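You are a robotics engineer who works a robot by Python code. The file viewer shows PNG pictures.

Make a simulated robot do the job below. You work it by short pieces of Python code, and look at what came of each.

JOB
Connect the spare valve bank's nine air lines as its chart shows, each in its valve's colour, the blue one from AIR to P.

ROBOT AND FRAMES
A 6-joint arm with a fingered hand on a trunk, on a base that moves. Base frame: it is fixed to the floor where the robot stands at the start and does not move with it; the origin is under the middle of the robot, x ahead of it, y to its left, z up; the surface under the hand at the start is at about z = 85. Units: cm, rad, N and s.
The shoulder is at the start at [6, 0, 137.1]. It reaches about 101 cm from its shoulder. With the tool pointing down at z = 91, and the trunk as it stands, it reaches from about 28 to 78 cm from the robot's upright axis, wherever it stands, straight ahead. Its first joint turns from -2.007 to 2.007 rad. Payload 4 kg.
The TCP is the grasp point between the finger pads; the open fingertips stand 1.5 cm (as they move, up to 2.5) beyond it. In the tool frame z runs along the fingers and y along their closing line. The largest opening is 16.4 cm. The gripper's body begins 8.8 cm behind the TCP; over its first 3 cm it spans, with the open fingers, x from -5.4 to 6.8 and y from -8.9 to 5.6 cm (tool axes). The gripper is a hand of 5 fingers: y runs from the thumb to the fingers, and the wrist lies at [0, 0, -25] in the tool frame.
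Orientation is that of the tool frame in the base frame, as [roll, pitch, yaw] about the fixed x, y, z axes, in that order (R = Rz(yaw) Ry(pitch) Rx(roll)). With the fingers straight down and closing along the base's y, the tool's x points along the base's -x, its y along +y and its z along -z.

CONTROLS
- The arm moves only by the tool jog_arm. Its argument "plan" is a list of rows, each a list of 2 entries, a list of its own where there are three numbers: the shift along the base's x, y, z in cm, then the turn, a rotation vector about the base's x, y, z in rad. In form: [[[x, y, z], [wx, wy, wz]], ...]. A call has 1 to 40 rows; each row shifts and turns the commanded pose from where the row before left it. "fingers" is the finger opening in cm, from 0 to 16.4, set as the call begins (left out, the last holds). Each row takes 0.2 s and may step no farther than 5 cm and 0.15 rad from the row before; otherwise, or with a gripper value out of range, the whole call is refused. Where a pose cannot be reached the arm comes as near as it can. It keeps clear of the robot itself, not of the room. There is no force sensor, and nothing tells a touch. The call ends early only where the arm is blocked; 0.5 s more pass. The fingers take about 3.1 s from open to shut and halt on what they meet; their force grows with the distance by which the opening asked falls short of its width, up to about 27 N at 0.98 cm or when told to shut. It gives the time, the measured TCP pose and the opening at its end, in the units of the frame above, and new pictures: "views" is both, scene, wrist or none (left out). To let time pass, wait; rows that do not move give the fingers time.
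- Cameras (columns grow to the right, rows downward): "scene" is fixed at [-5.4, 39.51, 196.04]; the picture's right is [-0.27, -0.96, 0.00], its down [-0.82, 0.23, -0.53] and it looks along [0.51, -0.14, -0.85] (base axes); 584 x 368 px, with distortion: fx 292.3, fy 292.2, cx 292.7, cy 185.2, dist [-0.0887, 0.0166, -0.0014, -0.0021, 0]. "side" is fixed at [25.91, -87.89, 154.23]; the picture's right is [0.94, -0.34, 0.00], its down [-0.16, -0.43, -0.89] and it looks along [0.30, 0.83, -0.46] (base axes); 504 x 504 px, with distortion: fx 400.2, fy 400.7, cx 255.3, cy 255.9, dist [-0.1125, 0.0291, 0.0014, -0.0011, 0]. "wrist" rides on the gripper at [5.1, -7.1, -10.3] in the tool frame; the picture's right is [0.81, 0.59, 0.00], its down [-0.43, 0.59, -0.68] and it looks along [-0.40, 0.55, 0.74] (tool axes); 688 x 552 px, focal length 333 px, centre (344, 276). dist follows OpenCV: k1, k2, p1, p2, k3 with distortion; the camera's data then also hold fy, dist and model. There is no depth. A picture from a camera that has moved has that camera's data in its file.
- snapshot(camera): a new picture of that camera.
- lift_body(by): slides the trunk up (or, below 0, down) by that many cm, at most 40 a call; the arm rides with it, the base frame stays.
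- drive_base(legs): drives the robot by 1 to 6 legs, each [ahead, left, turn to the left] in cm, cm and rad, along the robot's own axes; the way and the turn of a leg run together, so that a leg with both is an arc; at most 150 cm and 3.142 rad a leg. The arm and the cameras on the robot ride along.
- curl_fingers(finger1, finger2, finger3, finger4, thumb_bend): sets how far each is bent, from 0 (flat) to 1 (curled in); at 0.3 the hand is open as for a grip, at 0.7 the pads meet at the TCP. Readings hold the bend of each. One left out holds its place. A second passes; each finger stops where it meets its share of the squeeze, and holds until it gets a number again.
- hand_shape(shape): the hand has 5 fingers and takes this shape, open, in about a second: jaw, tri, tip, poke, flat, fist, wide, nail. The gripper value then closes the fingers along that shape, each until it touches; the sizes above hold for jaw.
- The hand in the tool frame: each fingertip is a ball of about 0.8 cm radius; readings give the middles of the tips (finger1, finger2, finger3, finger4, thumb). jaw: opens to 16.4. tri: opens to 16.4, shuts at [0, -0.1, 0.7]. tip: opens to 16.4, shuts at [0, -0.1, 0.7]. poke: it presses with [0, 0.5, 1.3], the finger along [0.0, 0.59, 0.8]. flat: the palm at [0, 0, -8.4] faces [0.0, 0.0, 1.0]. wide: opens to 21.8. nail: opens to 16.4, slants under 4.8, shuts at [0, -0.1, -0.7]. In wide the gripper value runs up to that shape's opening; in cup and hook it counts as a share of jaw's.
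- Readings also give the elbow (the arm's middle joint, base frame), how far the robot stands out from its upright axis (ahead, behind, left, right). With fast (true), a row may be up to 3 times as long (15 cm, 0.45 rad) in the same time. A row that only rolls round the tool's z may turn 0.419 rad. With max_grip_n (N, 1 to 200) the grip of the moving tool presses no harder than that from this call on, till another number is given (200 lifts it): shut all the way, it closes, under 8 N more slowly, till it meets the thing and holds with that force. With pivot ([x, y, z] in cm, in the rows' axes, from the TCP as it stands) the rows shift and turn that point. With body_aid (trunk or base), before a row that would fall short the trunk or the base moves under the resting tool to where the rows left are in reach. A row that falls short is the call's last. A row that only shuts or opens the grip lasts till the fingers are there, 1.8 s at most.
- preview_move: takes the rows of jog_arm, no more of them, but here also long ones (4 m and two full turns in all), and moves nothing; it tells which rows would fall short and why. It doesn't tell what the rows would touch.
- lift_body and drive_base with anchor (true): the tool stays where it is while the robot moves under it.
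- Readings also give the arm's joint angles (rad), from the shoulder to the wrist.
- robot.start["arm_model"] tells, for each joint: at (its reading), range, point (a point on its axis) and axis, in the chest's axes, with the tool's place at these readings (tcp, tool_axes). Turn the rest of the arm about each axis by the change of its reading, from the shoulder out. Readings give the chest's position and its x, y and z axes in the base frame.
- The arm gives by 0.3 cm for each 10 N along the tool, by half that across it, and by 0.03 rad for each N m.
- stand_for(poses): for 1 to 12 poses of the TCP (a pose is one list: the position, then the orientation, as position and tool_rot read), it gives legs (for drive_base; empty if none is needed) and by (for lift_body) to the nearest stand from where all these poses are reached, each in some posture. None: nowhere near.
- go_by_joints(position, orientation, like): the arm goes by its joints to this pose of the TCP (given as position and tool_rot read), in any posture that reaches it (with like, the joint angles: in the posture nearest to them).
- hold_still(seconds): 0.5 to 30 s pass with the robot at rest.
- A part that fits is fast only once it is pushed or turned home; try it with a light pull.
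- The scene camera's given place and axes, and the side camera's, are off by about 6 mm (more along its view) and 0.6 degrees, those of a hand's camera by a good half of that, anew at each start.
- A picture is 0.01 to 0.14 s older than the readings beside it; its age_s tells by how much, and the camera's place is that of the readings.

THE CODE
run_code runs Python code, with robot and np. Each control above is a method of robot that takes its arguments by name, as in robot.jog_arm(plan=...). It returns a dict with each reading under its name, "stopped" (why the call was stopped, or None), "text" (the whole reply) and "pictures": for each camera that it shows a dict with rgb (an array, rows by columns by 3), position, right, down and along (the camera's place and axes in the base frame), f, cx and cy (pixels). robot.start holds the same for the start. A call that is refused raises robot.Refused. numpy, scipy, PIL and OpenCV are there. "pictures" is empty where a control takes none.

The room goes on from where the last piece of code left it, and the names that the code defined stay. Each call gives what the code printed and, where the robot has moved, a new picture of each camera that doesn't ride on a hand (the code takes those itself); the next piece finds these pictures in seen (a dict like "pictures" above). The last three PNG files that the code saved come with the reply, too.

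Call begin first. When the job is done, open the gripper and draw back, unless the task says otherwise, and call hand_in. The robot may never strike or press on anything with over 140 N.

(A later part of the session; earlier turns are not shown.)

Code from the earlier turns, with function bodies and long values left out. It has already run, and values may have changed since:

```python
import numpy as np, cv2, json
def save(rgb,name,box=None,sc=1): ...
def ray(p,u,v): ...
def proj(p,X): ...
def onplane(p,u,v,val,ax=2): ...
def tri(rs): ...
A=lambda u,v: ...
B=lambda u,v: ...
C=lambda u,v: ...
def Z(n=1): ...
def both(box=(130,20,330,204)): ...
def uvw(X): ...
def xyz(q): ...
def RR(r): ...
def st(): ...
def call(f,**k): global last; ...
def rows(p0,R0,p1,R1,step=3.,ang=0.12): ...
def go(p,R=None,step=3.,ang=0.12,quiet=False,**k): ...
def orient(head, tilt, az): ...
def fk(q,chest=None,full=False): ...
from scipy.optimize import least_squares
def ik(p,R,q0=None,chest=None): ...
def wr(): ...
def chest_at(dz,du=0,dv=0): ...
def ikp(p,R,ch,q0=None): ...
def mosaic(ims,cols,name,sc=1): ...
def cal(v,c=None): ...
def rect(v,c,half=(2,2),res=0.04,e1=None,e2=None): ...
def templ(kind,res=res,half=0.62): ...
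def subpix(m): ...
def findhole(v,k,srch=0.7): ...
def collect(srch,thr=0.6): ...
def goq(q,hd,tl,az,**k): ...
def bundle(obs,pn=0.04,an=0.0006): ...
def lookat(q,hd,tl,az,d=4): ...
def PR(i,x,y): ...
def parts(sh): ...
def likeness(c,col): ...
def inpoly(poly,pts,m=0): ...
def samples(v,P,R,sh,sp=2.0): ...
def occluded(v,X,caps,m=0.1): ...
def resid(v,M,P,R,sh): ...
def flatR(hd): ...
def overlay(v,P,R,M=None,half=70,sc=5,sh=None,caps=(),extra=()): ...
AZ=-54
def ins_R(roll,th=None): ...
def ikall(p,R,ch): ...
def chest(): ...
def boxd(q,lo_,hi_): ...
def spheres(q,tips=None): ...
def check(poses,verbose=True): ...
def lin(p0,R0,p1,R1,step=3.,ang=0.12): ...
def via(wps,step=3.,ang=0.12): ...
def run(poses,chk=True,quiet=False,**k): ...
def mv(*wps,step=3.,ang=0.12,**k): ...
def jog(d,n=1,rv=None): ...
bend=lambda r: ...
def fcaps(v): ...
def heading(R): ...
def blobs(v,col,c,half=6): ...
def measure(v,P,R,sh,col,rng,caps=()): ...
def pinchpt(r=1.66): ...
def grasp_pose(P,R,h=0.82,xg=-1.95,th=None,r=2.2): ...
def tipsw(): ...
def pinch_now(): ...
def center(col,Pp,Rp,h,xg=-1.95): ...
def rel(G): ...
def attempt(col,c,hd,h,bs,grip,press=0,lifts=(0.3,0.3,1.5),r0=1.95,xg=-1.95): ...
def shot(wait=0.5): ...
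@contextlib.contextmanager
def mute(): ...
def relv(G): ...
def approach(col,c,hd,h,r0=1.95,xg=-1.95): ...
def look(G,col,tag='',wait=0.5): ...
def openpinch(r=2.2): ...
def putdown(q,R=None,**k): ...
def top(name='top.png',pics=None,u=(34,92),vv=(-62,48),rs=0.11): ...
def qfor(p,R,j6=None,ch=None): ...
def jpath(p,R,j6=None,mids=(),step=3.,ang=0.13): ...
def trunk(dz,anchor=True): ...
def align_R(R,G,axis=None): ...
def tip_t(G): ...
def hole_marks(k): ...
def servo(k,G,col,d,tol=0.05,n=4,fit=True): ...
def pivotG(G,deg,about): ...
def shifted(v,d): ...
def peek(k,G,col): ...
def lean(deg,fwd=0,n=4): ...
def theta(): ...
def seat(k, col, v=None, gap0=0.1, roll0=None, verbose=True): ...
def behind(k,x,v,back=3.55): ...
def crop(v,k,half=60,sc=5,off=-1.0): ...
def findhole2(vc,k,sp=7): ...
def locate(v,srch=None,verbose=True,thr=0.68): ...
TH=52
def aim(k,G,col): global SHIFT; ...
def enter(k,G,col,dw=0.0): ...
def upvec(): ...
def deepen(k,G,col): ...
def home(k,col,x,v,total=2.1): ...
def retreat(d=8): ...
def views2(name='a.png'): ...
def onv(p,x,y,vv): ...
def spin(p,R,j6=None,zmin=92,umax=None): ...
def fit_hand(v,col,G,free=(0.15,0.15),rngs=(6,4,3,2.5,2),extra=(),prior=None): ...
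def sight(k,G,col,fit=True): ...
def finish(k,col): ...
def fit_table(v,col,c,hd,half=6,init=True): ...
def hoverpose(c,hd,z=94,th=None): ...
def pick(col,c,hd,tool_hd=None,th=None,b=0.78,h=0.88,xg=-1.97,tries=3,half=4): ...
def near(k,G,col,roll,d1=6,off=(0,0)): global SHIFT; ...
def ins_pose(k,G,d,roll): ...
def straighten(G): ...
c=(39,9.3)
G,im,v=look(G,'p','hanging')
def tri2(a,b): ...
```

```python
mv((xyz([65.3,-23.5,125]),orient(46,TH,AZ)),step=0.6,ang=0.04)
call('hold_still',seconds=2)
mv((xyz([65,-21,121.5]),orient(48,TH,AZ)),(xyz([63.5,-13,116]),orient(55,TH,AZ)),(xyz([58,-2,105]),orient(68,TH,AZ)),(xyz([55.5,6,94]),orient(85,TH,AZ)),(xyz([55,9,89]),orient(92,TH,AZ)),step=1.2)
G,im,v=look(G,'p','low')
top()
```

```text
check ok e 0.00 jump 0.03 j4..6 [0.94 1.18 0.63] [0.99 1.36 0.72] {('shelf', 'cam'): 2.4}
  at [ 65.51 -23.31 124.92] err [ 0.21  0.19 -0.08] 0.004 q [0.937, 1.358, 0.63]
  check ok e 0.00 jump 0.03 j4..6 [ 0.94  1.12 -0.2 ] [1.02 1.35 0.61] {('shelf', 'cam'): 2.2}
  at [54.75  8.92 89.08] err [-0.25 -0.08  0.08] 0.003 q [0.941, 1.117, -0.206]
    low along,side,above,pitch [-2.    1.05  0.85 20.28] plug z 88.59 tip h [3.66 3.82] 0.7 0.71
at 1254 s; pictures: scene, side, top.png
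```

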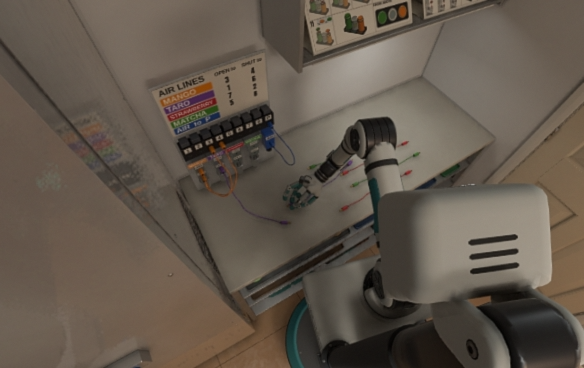

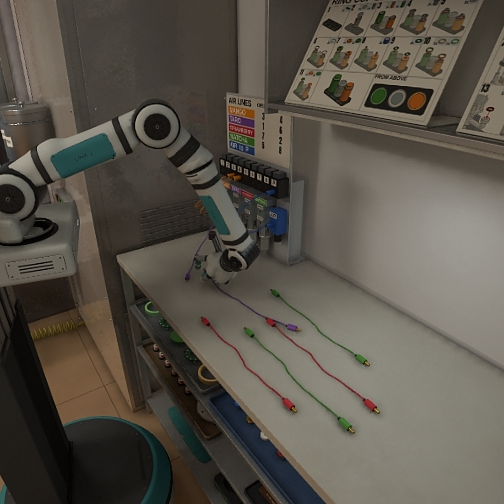

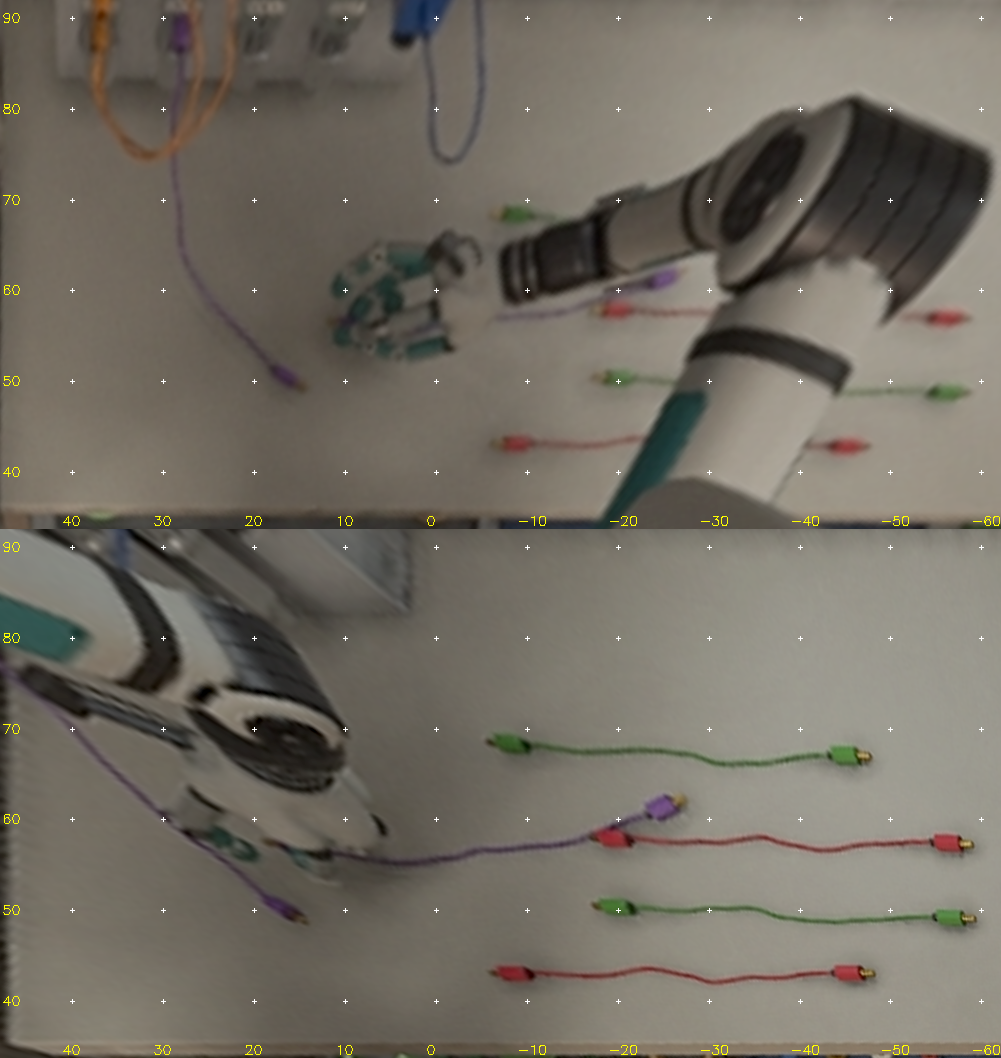

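```python
putdown([55,10])
c=(55,10.6)
trunk(-18)
mv(hoverpose(c,88))
G=pick('p',c,90,tool_hd=88,half=3)
```

```text
check ok e 0.00 jump 0.02 j4..6 [ 0.95  1.1  -0.22] [ 0.97  1.11 -0.21] {('table', 'tip'): 1.0}
  at [55.11 10.01 87.14] err [ 0.11  0.01 -0.06] 0.000 q [0.967, 1.098, -0.22]
  check ok e 0.00 jump 0.04 j4..6 [ 0.92  1.19 -0.06] [ 0.92  1.19 -0.06] {}
  at [55.03  8.04 94.02] err [0.12 0.03 0.02] 0.008 q [0.916, 1.192, -0.063]
  plug [54.81 12.25 94.05 85.76] n 78 good 78 tip 16
    open [-2.07  1.67  0.11  0.04] mismatch 6
    closed along,side,above,pitch [-2.01  1.05  0.38  3.17] plug z 86.18 tip h [1.5  1.47] 0.7 0.7
    lifted along,side,above,pitch [-2.07  1.05  0.99  7.92] plug z 87.57 tip h [3.29 3.26] 0.7 0.7
at 1270 s; pictures: scene, side, pick0.png
```

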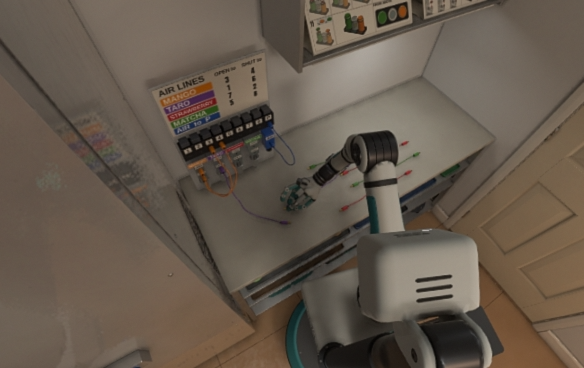

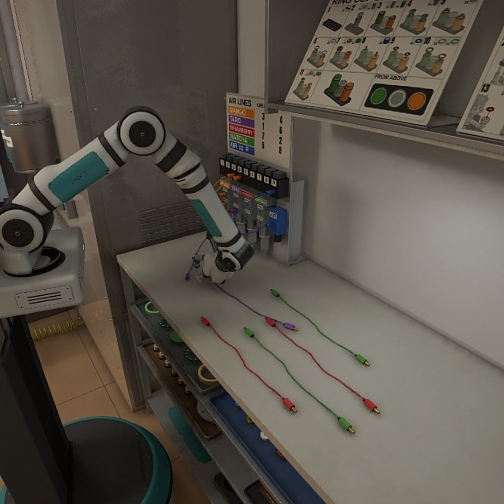

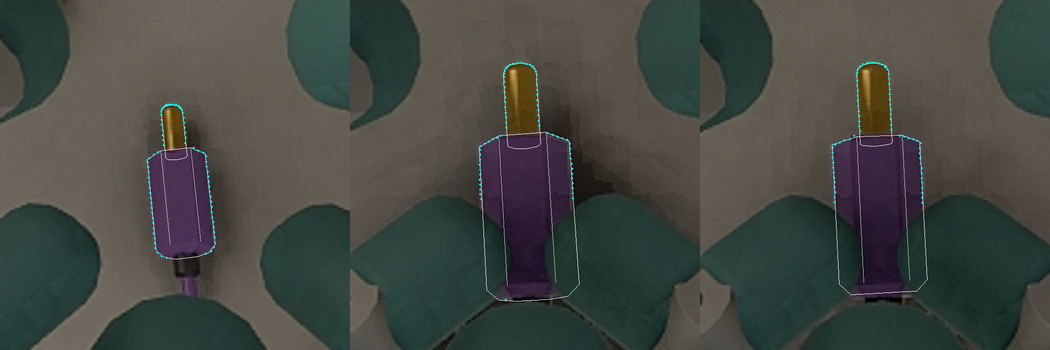

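```python
mv((xyz([58,16,93]),orient(75,TH,AZ)),(xyz([60,22,98]),orient(65,TH,AZ)),(xyz([56.5,30,104]),orient(70,TH,AZ)),(xyz([56,38.5,106]),orient(78,TH,AZ)),step=1.2)
G,im,v=look(G,'p','dragged');top()
```

```text
check ok e 0.00 jump 0.04 j4..6 [ 1.02  0.81 -0.12] [1.47 1.1  0.31] {}
  at [ 56.14  38.54 106.02] err [0.14 0.04 0.02] 0.007 q [1.374, 0.815, 0.316]
    dragged along,side,above,pitch [-2.03  1.03  0.53  8.24] plug z 105.33 tip h [20.58 20.61] 0.7 0.7
at 1277 s; pictures: scene, side, top.png
```

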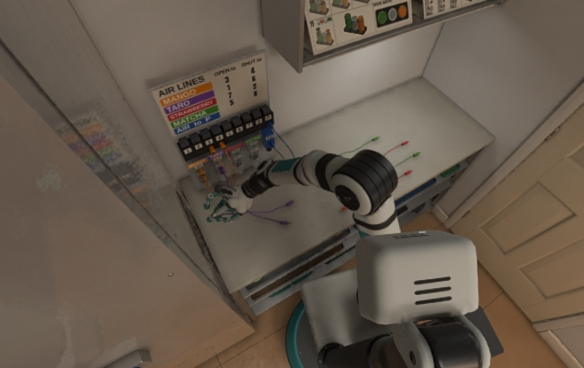

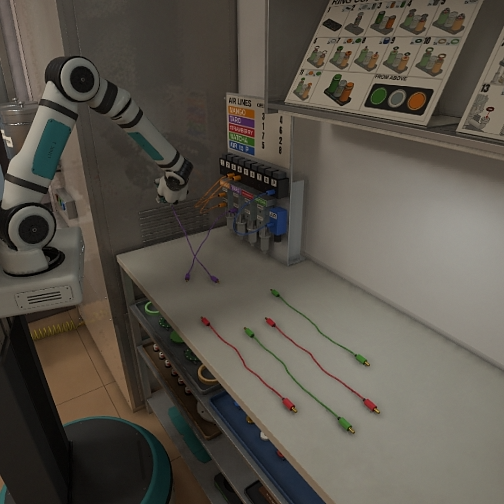

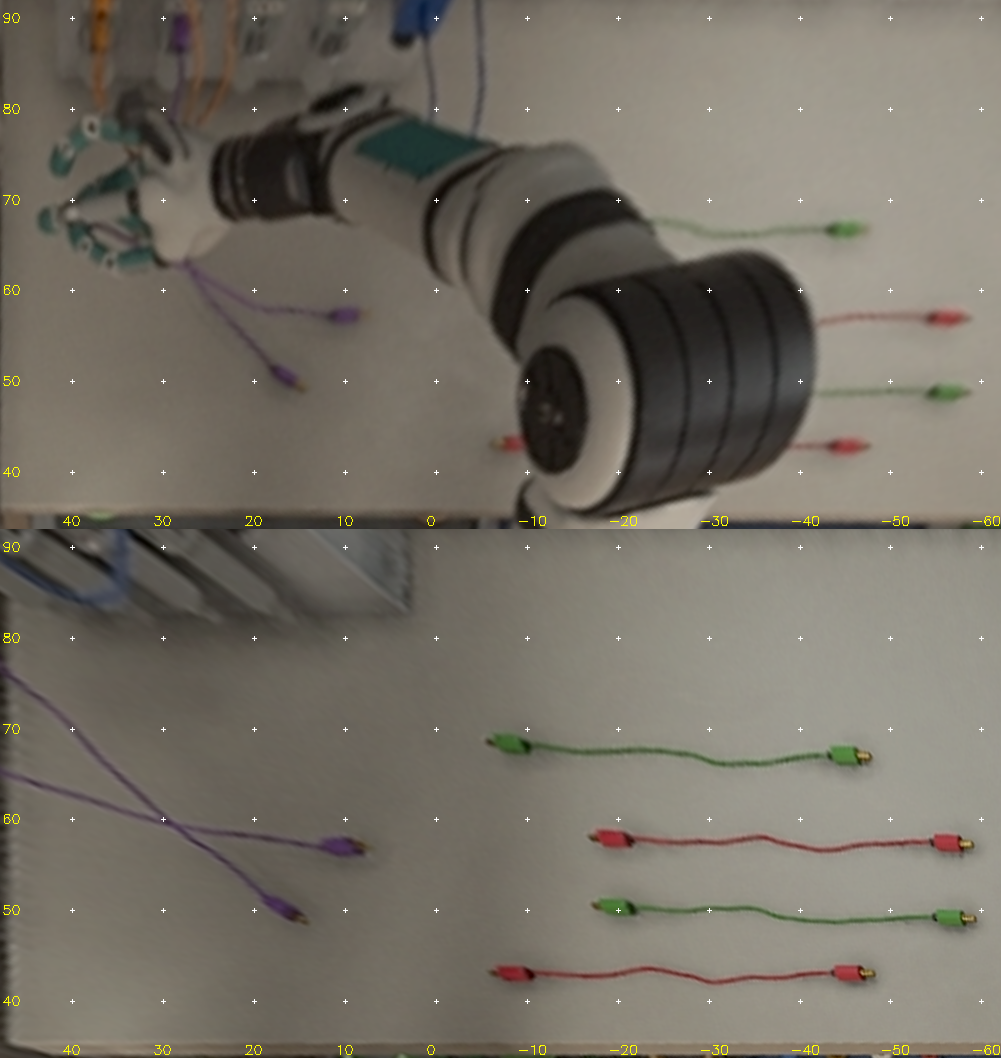

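```python
mv((xyz([57,41.5,106.7]),None),step=1)
mv((xyz([56,32,106]),orient(60,TH,AZ)),(xyz([58,22,104]),orient(45,TH,AZ)),step=1.5)
trunk(-38)
G,im,v=look(G,'p','ready')
p,R=ins_pose('pO',G,8,-68);mv((p+xyz([0,-7.5,0]),R),step=1.5,ang=0.08)
G,e,im1,v=sight('pO',G,'p')
save(v['rgb'],'b.png');views2('a.png')
```

```text
check ok e 0.00 jump 0.02 j4..6 [1.37 0.79 0.34] [1.37 0.81 0.38] {('wall', 'tip'): 2.1}
  at [ 57.19  41.51 106.64] err [ 0.19  0.01 -0.06] 0.000 q [1.372, 0.787, 0.377]
  check ok e 0.00 jump 0.04 j4..6 [1.4  0.62 0.07] [1.82 0.77 0.36] {}
  at [ 57.79  21.95 103.99] err [-0.21 -0.05 -0.01] 0.002 q [1.824, 0.625, 0.07]
    ready along,side,above,pitch [-2.01  1.03  0.61 13.58] plug z 103.49 tip h [18.61 18.62] 0.7 0.7
  check ok e 0.00 jump 0.05 j4..6 [1.14 0.71 0.99] [1.78 0.87 1.6 ] {}
  at [ 67.38  21.21 103.85] err [0.25 0.18 0.03] 0.003 q [1.775, 0.866, 1.604]
    holes 1:0.72 rS:0.95 pO:0.89 res 0.12 shift [-0.05  0.    0.12]
    tip-hole [-7.82 -7.39  0.15] yaw -6.0 pitch 2.4 grip [-2.    1.03  0.7  16.18] tip_t [ 1.23 -1.77  2.98] | free [ 0.68 16.1 ] [ 1.23 -1.78  2.97]
at 1291 s; pictures: scene, side, b.png, a.png
```

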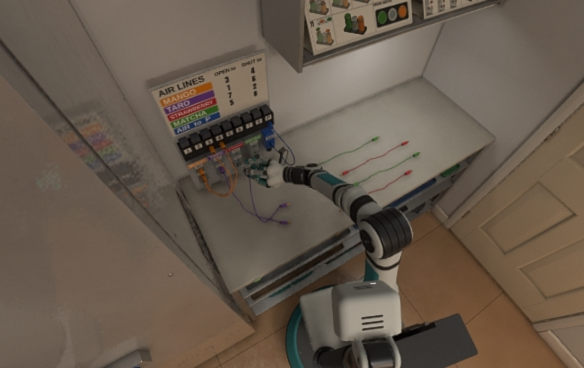

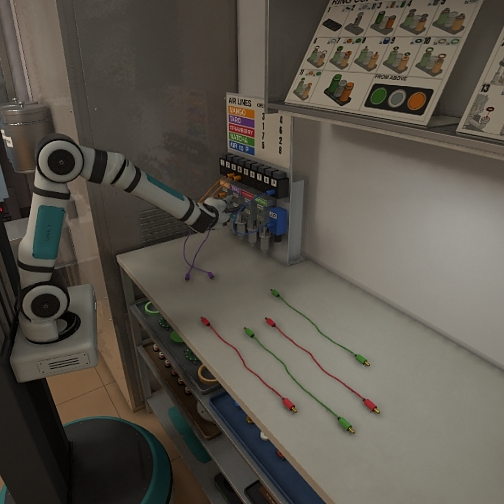

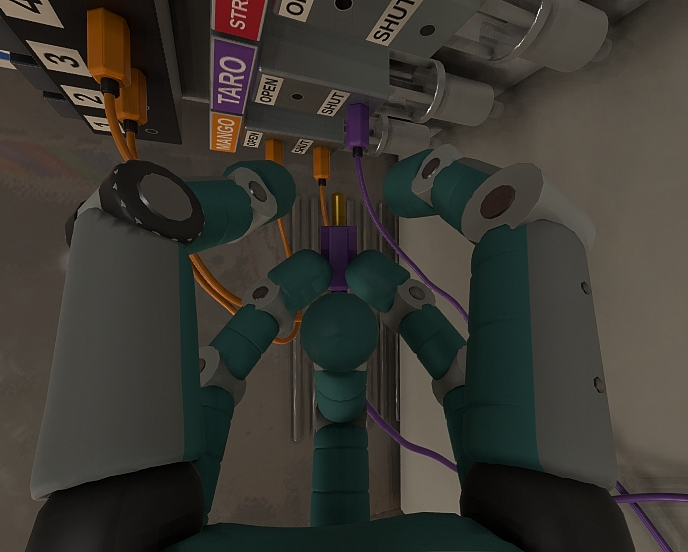

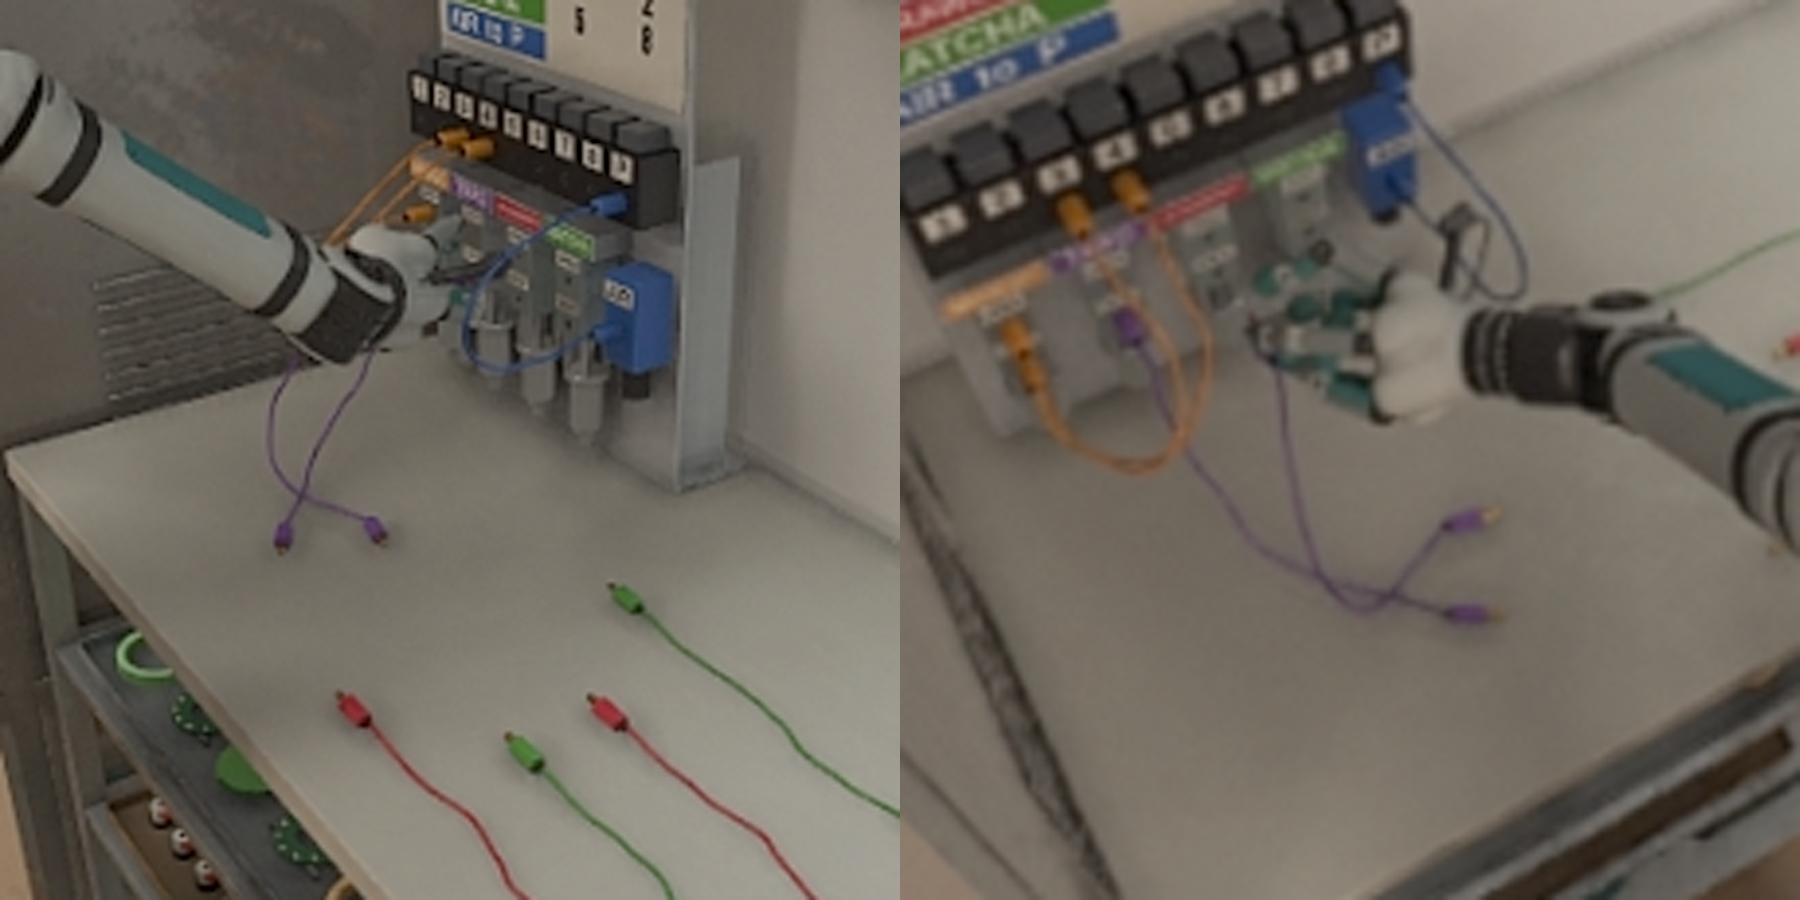

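```python
G=near('pO',G,'p',-68,d1=5,off=(-4,-0.5))
print(theta())
views2('b.png')
```

```text
check ok e 0.00 jump 0.03 j4..6 [1.79 0.81 1.6 ] [1.82 0.85 1.61] {}
  at [ 70.17  24.42 103.43] err [ 0.05 -0.16  0.13] 0.008 q [1.82, 0.82, 1.599]
    holes 1:0.72 rS:0.95 pO:0.85 res 0.34 shift [-0.1   0.02  0.05]
    tip-hole [-5.06 -4.04 -0.29] yaw -5.4 pitch 2.7 grip [-2.    1.03  0.71 16.13] tip_t [ 1.22 -1.77  2.99] | free [ 0.75 16.42] [ 1.21 -1.76  3.01]
  check ok e 0.00 jump 0.02 j4..6 [1.83 0.74 1.6 ] [1.85 0.8  1.63] {}
  at [ 72.23  28.56 103.71] err [ 0.01  0.01 -0.04] 0.007 q [1.85, 0.735, 1.632]
    holes 1:0.77 pO:0.86 res 0.14 shift [-0.09  0.03  0.05]
    tip-hole [-3.05  0.11 -0.09] yaw -5.4 pitch 1.6 grip [-2.01  1.03  0.7  15.7 ] tip_t [ 1.22 -1.76  3.01] | free [ 0.78 16.82] [ 1.22 -1.75  3.02]
    holes 1:0.76 pO:0.89 res 0.05 shift [-0.14  0.02  0.08]
    tip-hole [-3.11  0.05  0.03] yaw -5.9 pitch 2.7 grip [-2.    1.03  0.71 16.5 ] tip_t [ 1.24 -1.77  2.98] | free [ 0.73 16.67] [ 1.23 -1.77  2.99]
41.8792296380177
at 1296 s; pictures: scene, side, a.png, b.png
```

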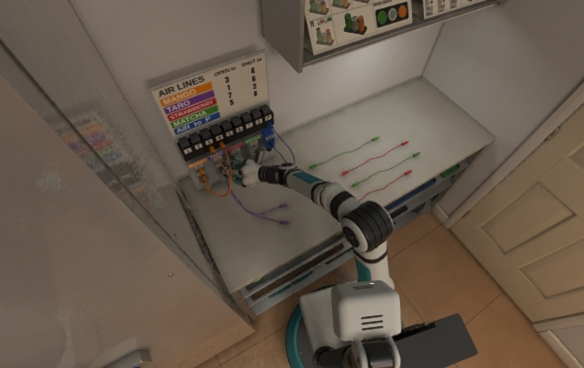

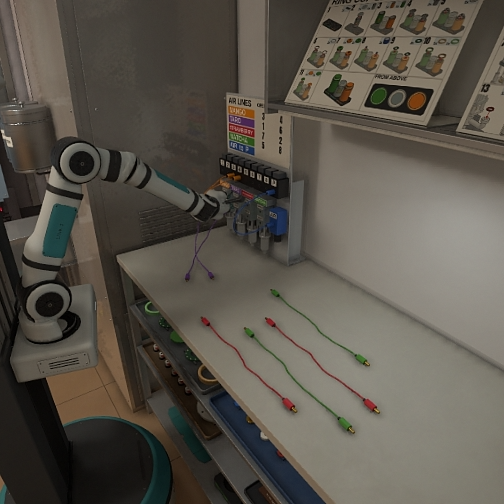

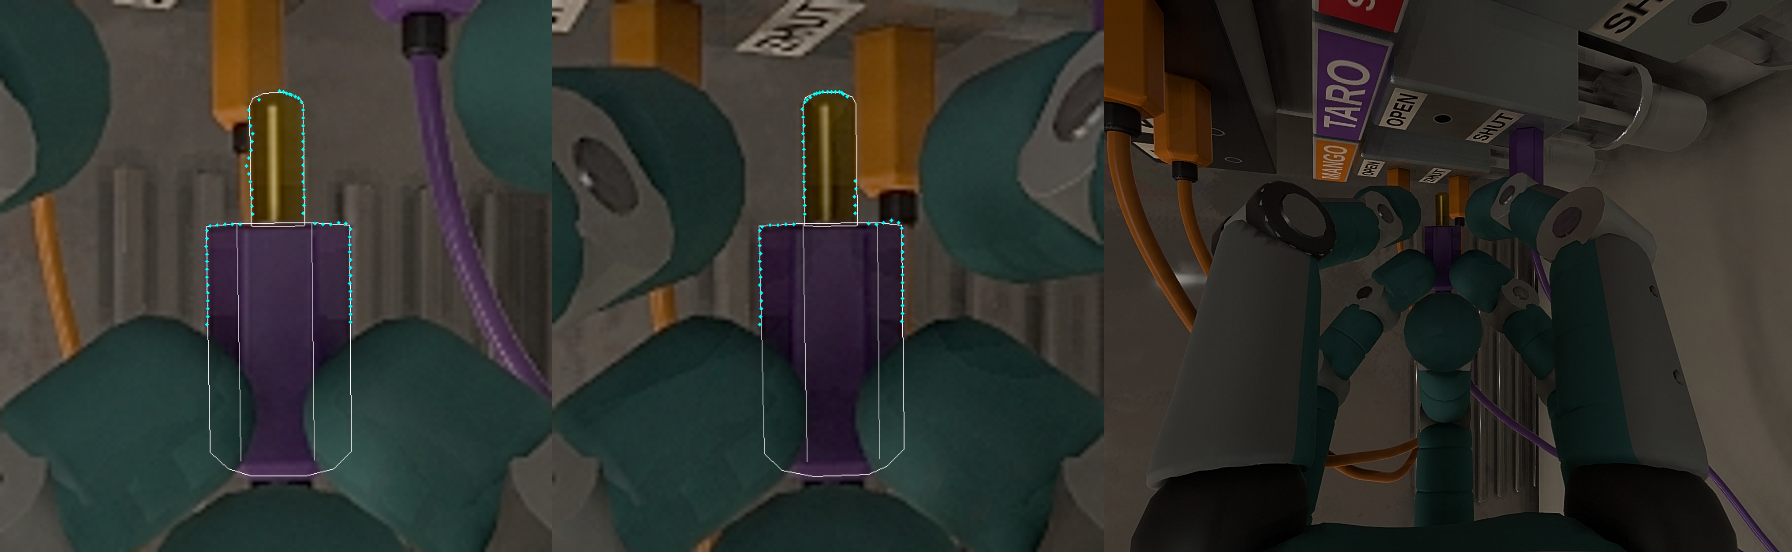

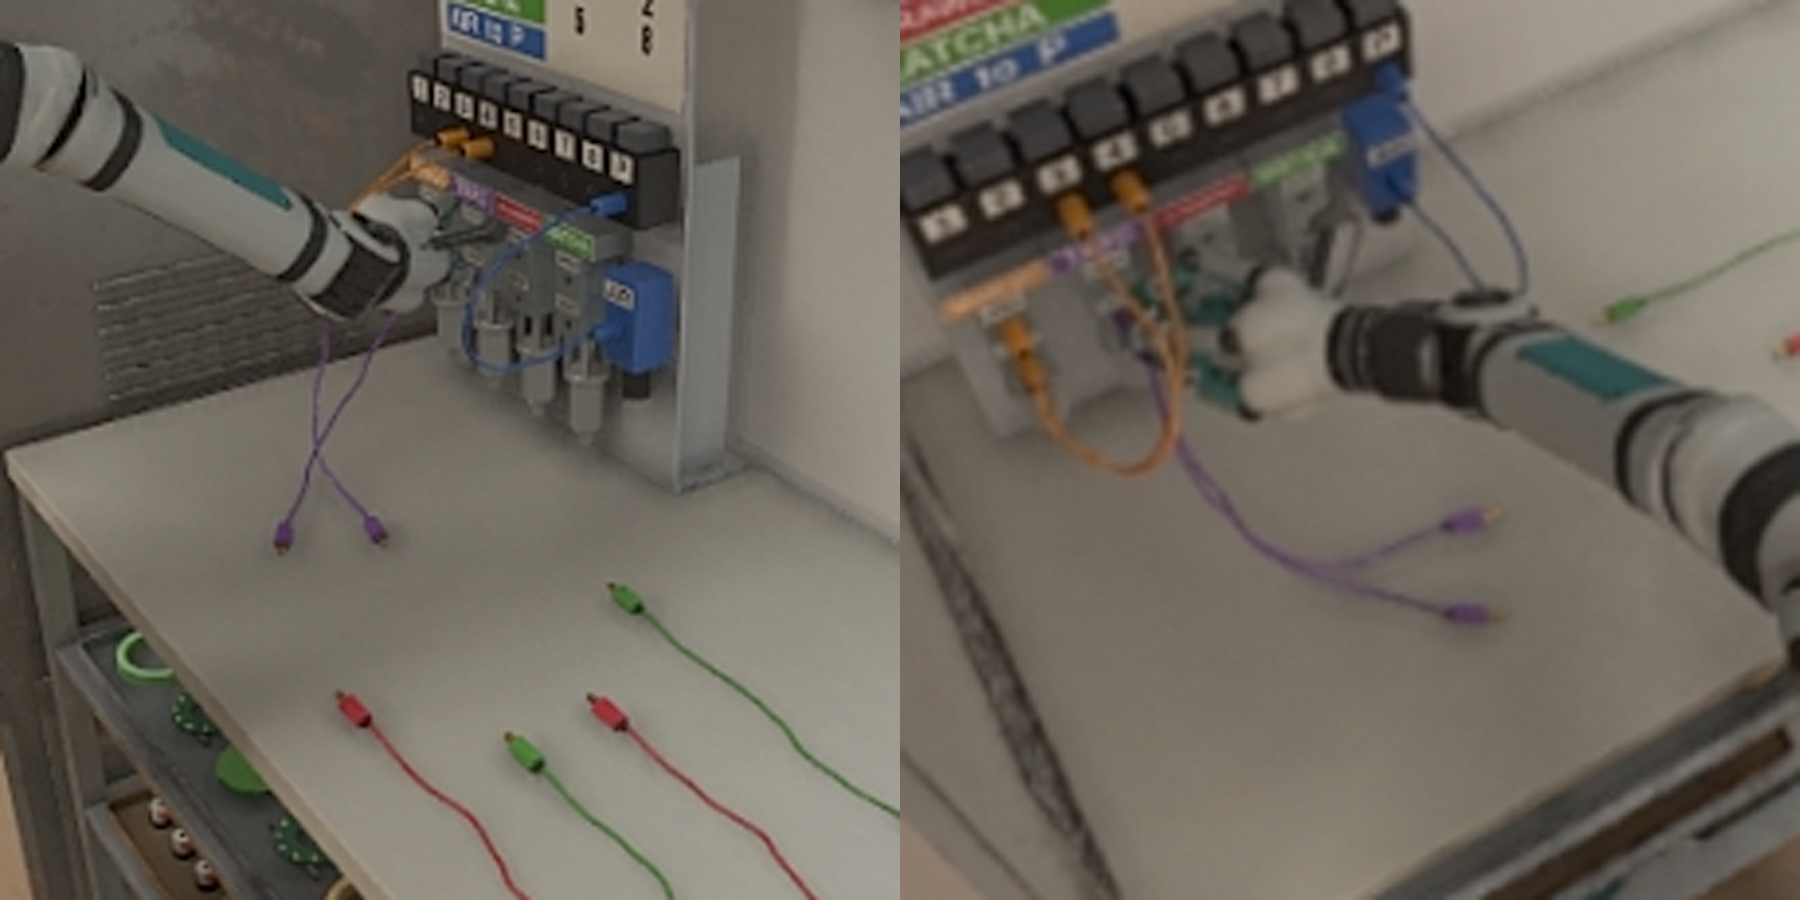

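```python
e=enter('pO',G,'p')
```

```text
tip-hole [-3.12  0.05  0.02] holes 2 shift [-0.14  0.02  0.08]
    tip-hole [-1.31 -0.03 -0.14] holes 4 shift [-0.08 -0.    0.08]
    tip-hole [-0.6  -0.18 -0.01] holes 3 shift [0.04 0.02 0.04]
    tip-hole [-0.59  0.12  0.  ] holes 3 shift [0.   0.04 0.09]
    tip-hole [-0.57  0.06  0.02] holes 3 shift [-0.09  0.04  0.12]
    tip-hole [ 0.41 -0.05  0.1 ] holes 2 shift [-0.03  0.07  0.04]
    tips [0.72, 0.78, 0.52] [-0.94, -0.46, 0.43] theta 41.8
at 1304 s; pictures: scene, side, a.png
```

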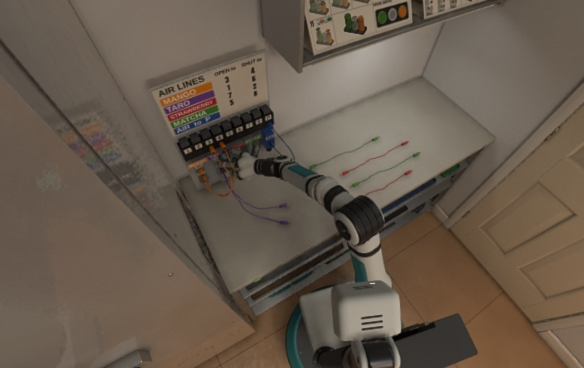

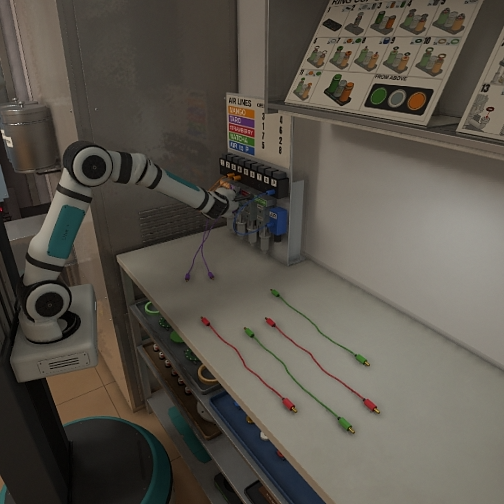

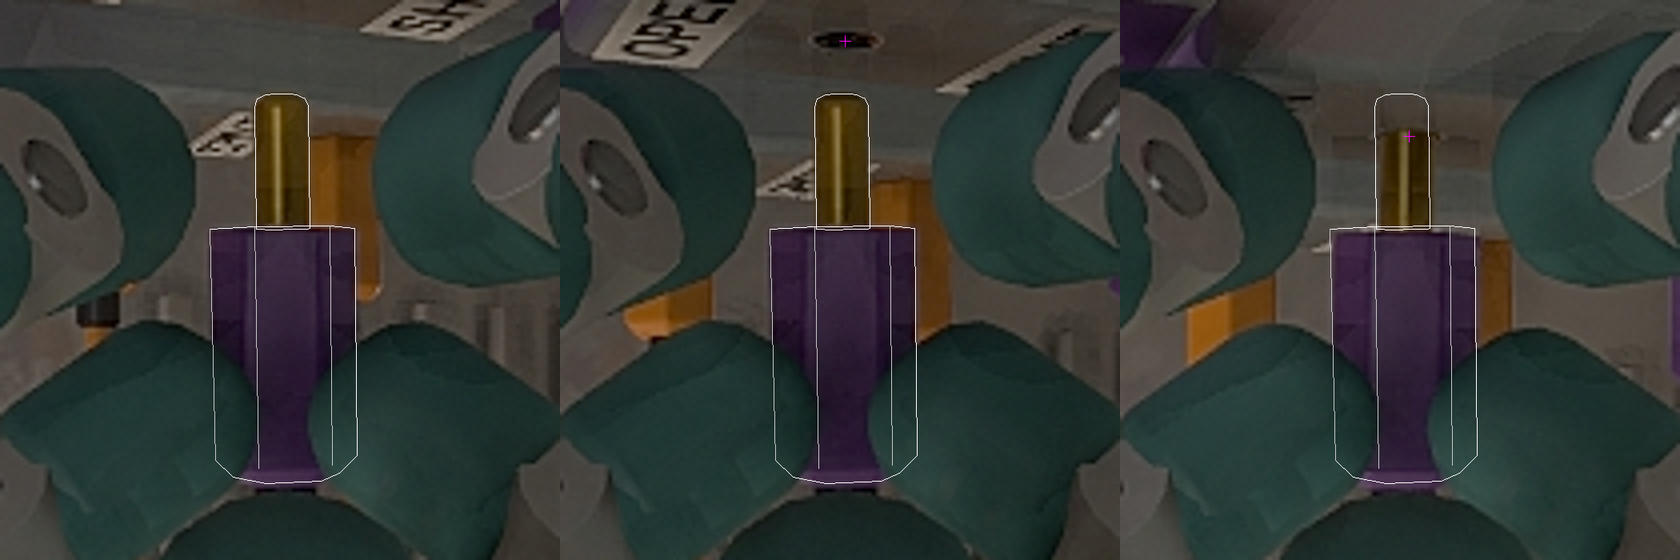

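```python
jog([0,0,-0.08],1)
straighten(G)
x=finish('pO','p');print(x)
```

```text
straighten [-0.   -0.27  0.13]
    pinch [-2.5  -0.33  0.25] theta 48.2
    holes rO:0.97 rS:0.96 res 0.10 shift [-0.06  0.04  0.03]
    seat gap 0.54 off [ 0.09 -0.04] roll,pitch,yaw [62.86 -1.53 -2.27] n 73
    to behind [-0.25  0.76 -0.22]
    clamp [-4.12 -0.21  0.01]
    cmd 0.9 pinch [-3.97 -0.12  0.13] tcp [ 0.32 -0.04  0.16]
    cmd 1.4 pinch [-3.51 -0.17  0.06] tcp [ 0.83 -0.09  0.14]
    cmd 1.8 pinch [-3.52 -0.12  0.18] tcp [ 0.84 -0.09  0.28]
    cmd 2.1 pinch [-3.44  0.07  0.22] tcp [1.01 0.02 0.32]
    holes rO:0.95 rS:0.97 res 0.08 shift [-0.07  0.04  0.02]
    seat gap -0.08 off [ 0.09 -0.02] roll,pitch,yaw [63.64 -0.43 -2.12] n 71
[-0.08  0.09 -0.02  1.11 -0.01 -0.04]
at 1326 s; pictures: scene, side, c.png
```

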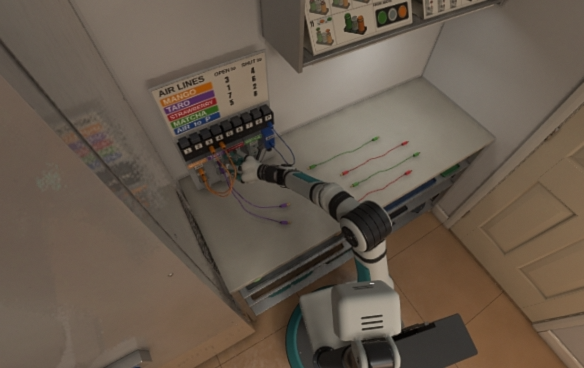

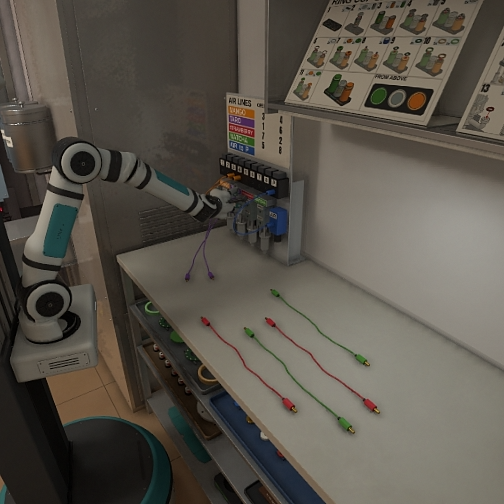

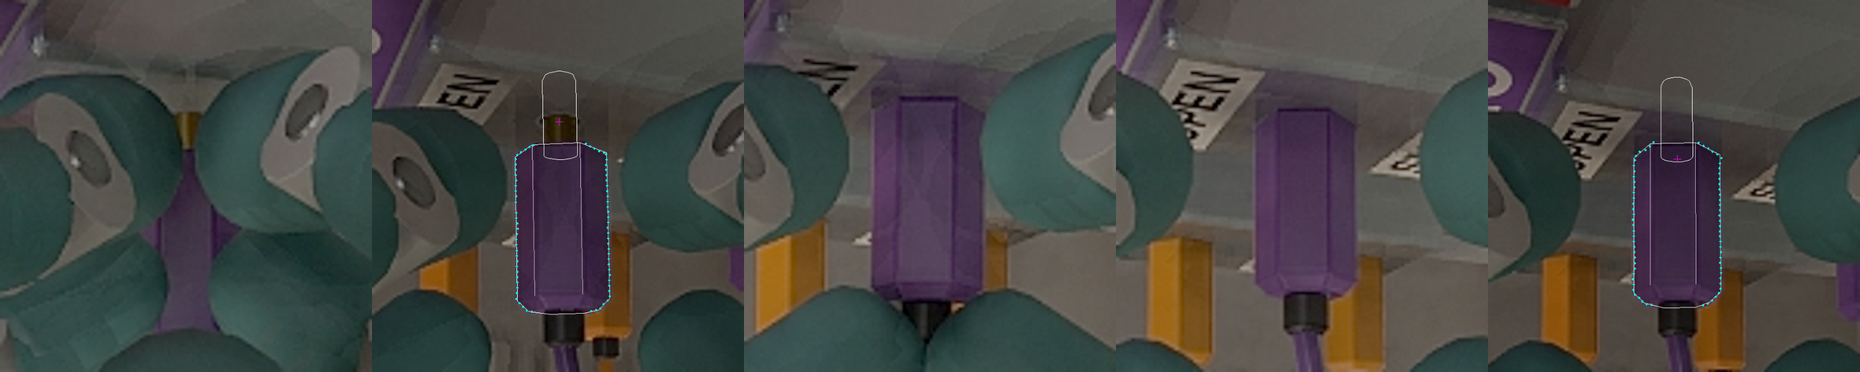

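```python
retreat(7)
mv((xyz([57,22,107]),None),step=2)
trunk(-25)
mv((xyz([53,20,108]),orient(45,TH,AZ)),step=2)
trunk(-12)
spin(xyz([52,12,106]),orient(-70,40,AZ),-1.3)
top()
```

```text
check ok e 0.00 jump 0.06 j4..6 [1.92 0.74 1.53] [1.93 0.77 1.56] {}
  at [ 56.98  21.8  107.11] err [-0.02 -0.2   0.11] 0.000 q [1.911, 0.773, 1.541]
  check ok e 0.00 jump 0.08 j4..6 [1.38 0.65 0.57] [2.13 0.94 1.03] {}
  at [ 52.99  20.07 108.02] err [-0.01  0.07  0.02] 0.008 q [1.363, 0.651, 0.578]
  check ok e 0.00 jump 0.14 j4..6 [-0.92  0.7  -1.44] [ 1.75  1.16 -0.09] {}
  at [ 51.77  12.06 106.23] err [-0.23  0.06  0.23] 0.012 q [-0.918, 0.946, -1.44]
at 1346 s; pictures: scene, side, top.png
```

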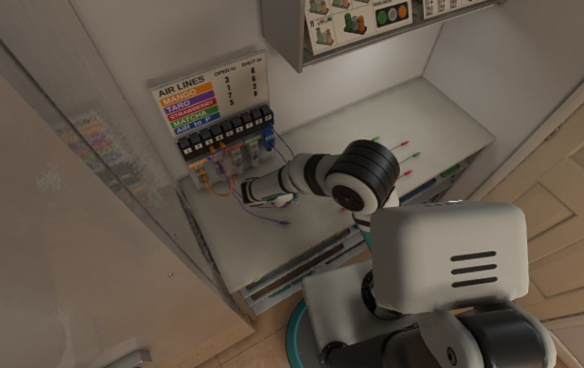

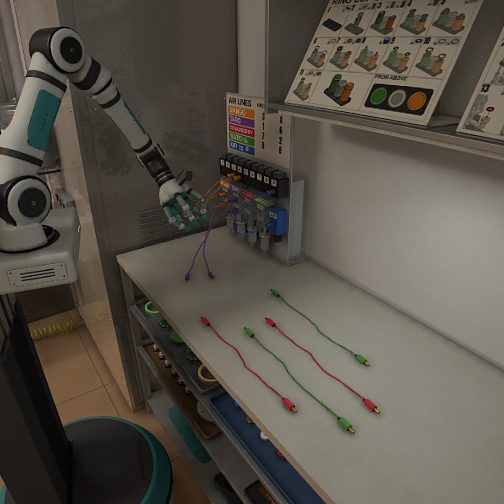

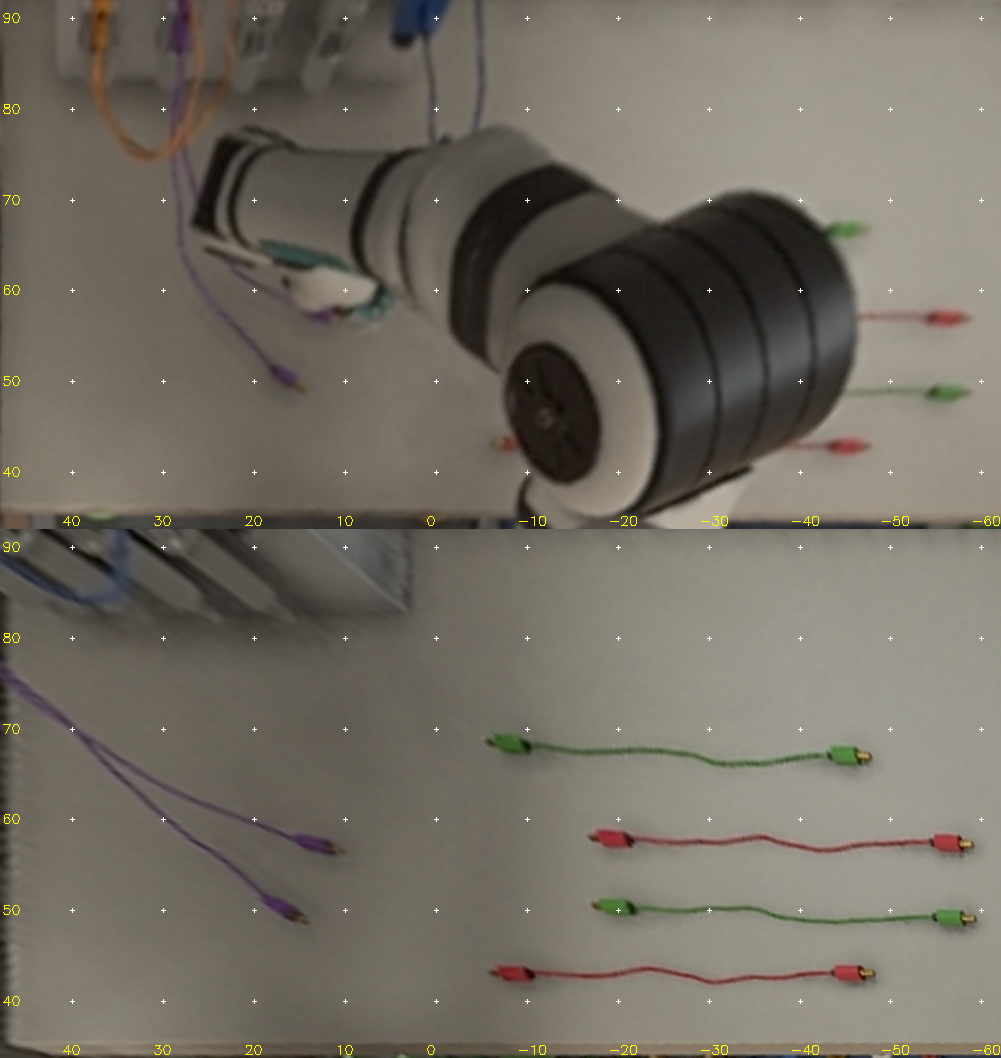

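```python
c=(57.1,13.0)
mv(hoverpose(c,-85,96),step=2)
G=pick('p',c,-107,tool_hd=-87,half=3)
```

```text
check ok e 0.00 jump 0.08 j4..6 [-0.92  0.98 -1.39] [-0.87  1.23 -1.2 ] {}
  at [56.68 15.72 96.03] err [-0.16 -0.27  0.03] 0.005 q [-0.88, 1.216, -1.185]
  plug [  56.87   11.16 -102.88   85.69] n 72 good 72 tip 16
    open [-2.11  1.77  0.15 -0.05] mismatch 16
    closed along,side,above,pitch [-2.08  1.34  0.47  0.91] plug z 85.63 tip h [1.19 1.01] 0.68 0.66
    lifted along,side,above,pitch [-2.24  0.99  2.1  -2.98] plug z 85.68 tip h [3.   2.81] 0.71 0.69
  pick failed
  plug [ 57.47  11.06 -90.7   85.68] n 78 good 77 tip 16
    open [-1.96  1.74  0.2   0.18] mismatch 4
    closed along,side,above,pitch [-1.89  1.07  0.75  3.75] plug z 85.76 tip h [1.43 1.51] 0.7 0.7
    lifted along,side,above,pitch [-1.87  1.02  0.73  7.1 ] plug z 87.64 tip h [3.06 3.08] 0.7 0.7
at 1373 s; pictures: scene, side, pick0.png
```

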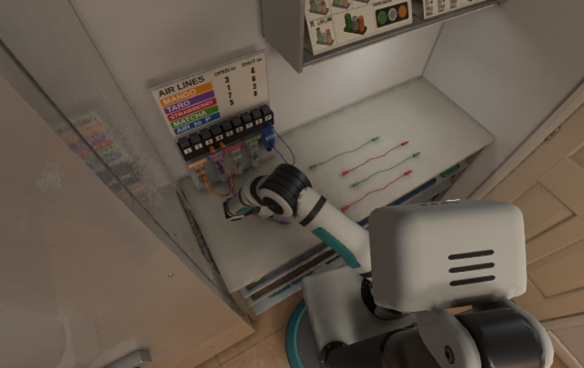

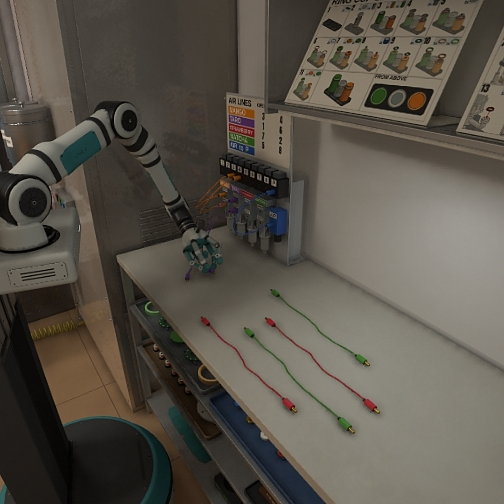

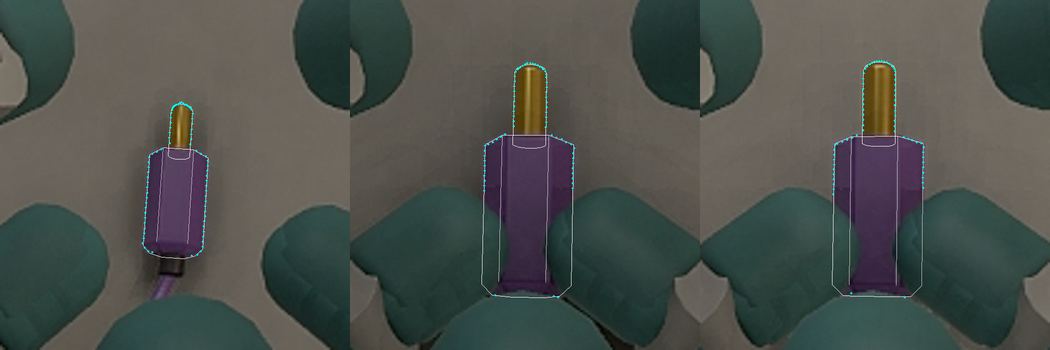

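```python
mv((xyz([58,13,98]),orient(-75,TH,AZ)),(xyz([64,17,111]),orient(-45,TH,AZ)),step=1.5)
G,im,v=look(G,'p','up')
mv((xyz([68,24,117]),ins_R(12)),(xyz([69,33,116.5]),ins_R(8)),step=1.3,ang=0.08)
G,e,im,v=sight('1',G,'p')
save(v['rgb'],'b.png');views2('a.png')
```

```text
check ok e 0.00 jump 0.04 j4..6 [-1.29  0.89 -1.55] [-0.94  1.15 -1.13] {}
  at [ 63.87  16.72 110.95] err [-0.13 -0.28 -0.05] 0.007 q [-1.278, 0.899, -1.564]
    up along,side,above,pitch [-1.91  0.96  0.66  9.97] plug z 110.29 tip h [25.56 25.55] 0.7 0.7
  check ok e 0.00 jump 0.05 j4..6 [-1.64  0.45 -2.04] [-1.32  0.87 -1.59] {}
  at [ 69.12  33.24 116.59] err [0.12 0.24 0.09] 0.005 q [-1.477, 0.513, -2.037]
    holes 7:0.78 6:0.79 5:0.81 2:0.87 1:0.85 res 0.09 shift [-0.02 -0.06 -0.03]
    tip-hole [-6.15 -5.42  3.39] yaw -1.8 pitch 12.8 grip [-1.9   0.96  0.7  12.47] tip_t [ 1.29 -1.37  2.96] | free [-1.12 -2.31] [ 1.55 -1.78  2.01]
at 1382 s; pictures: scene, side, b.png, a.png
```

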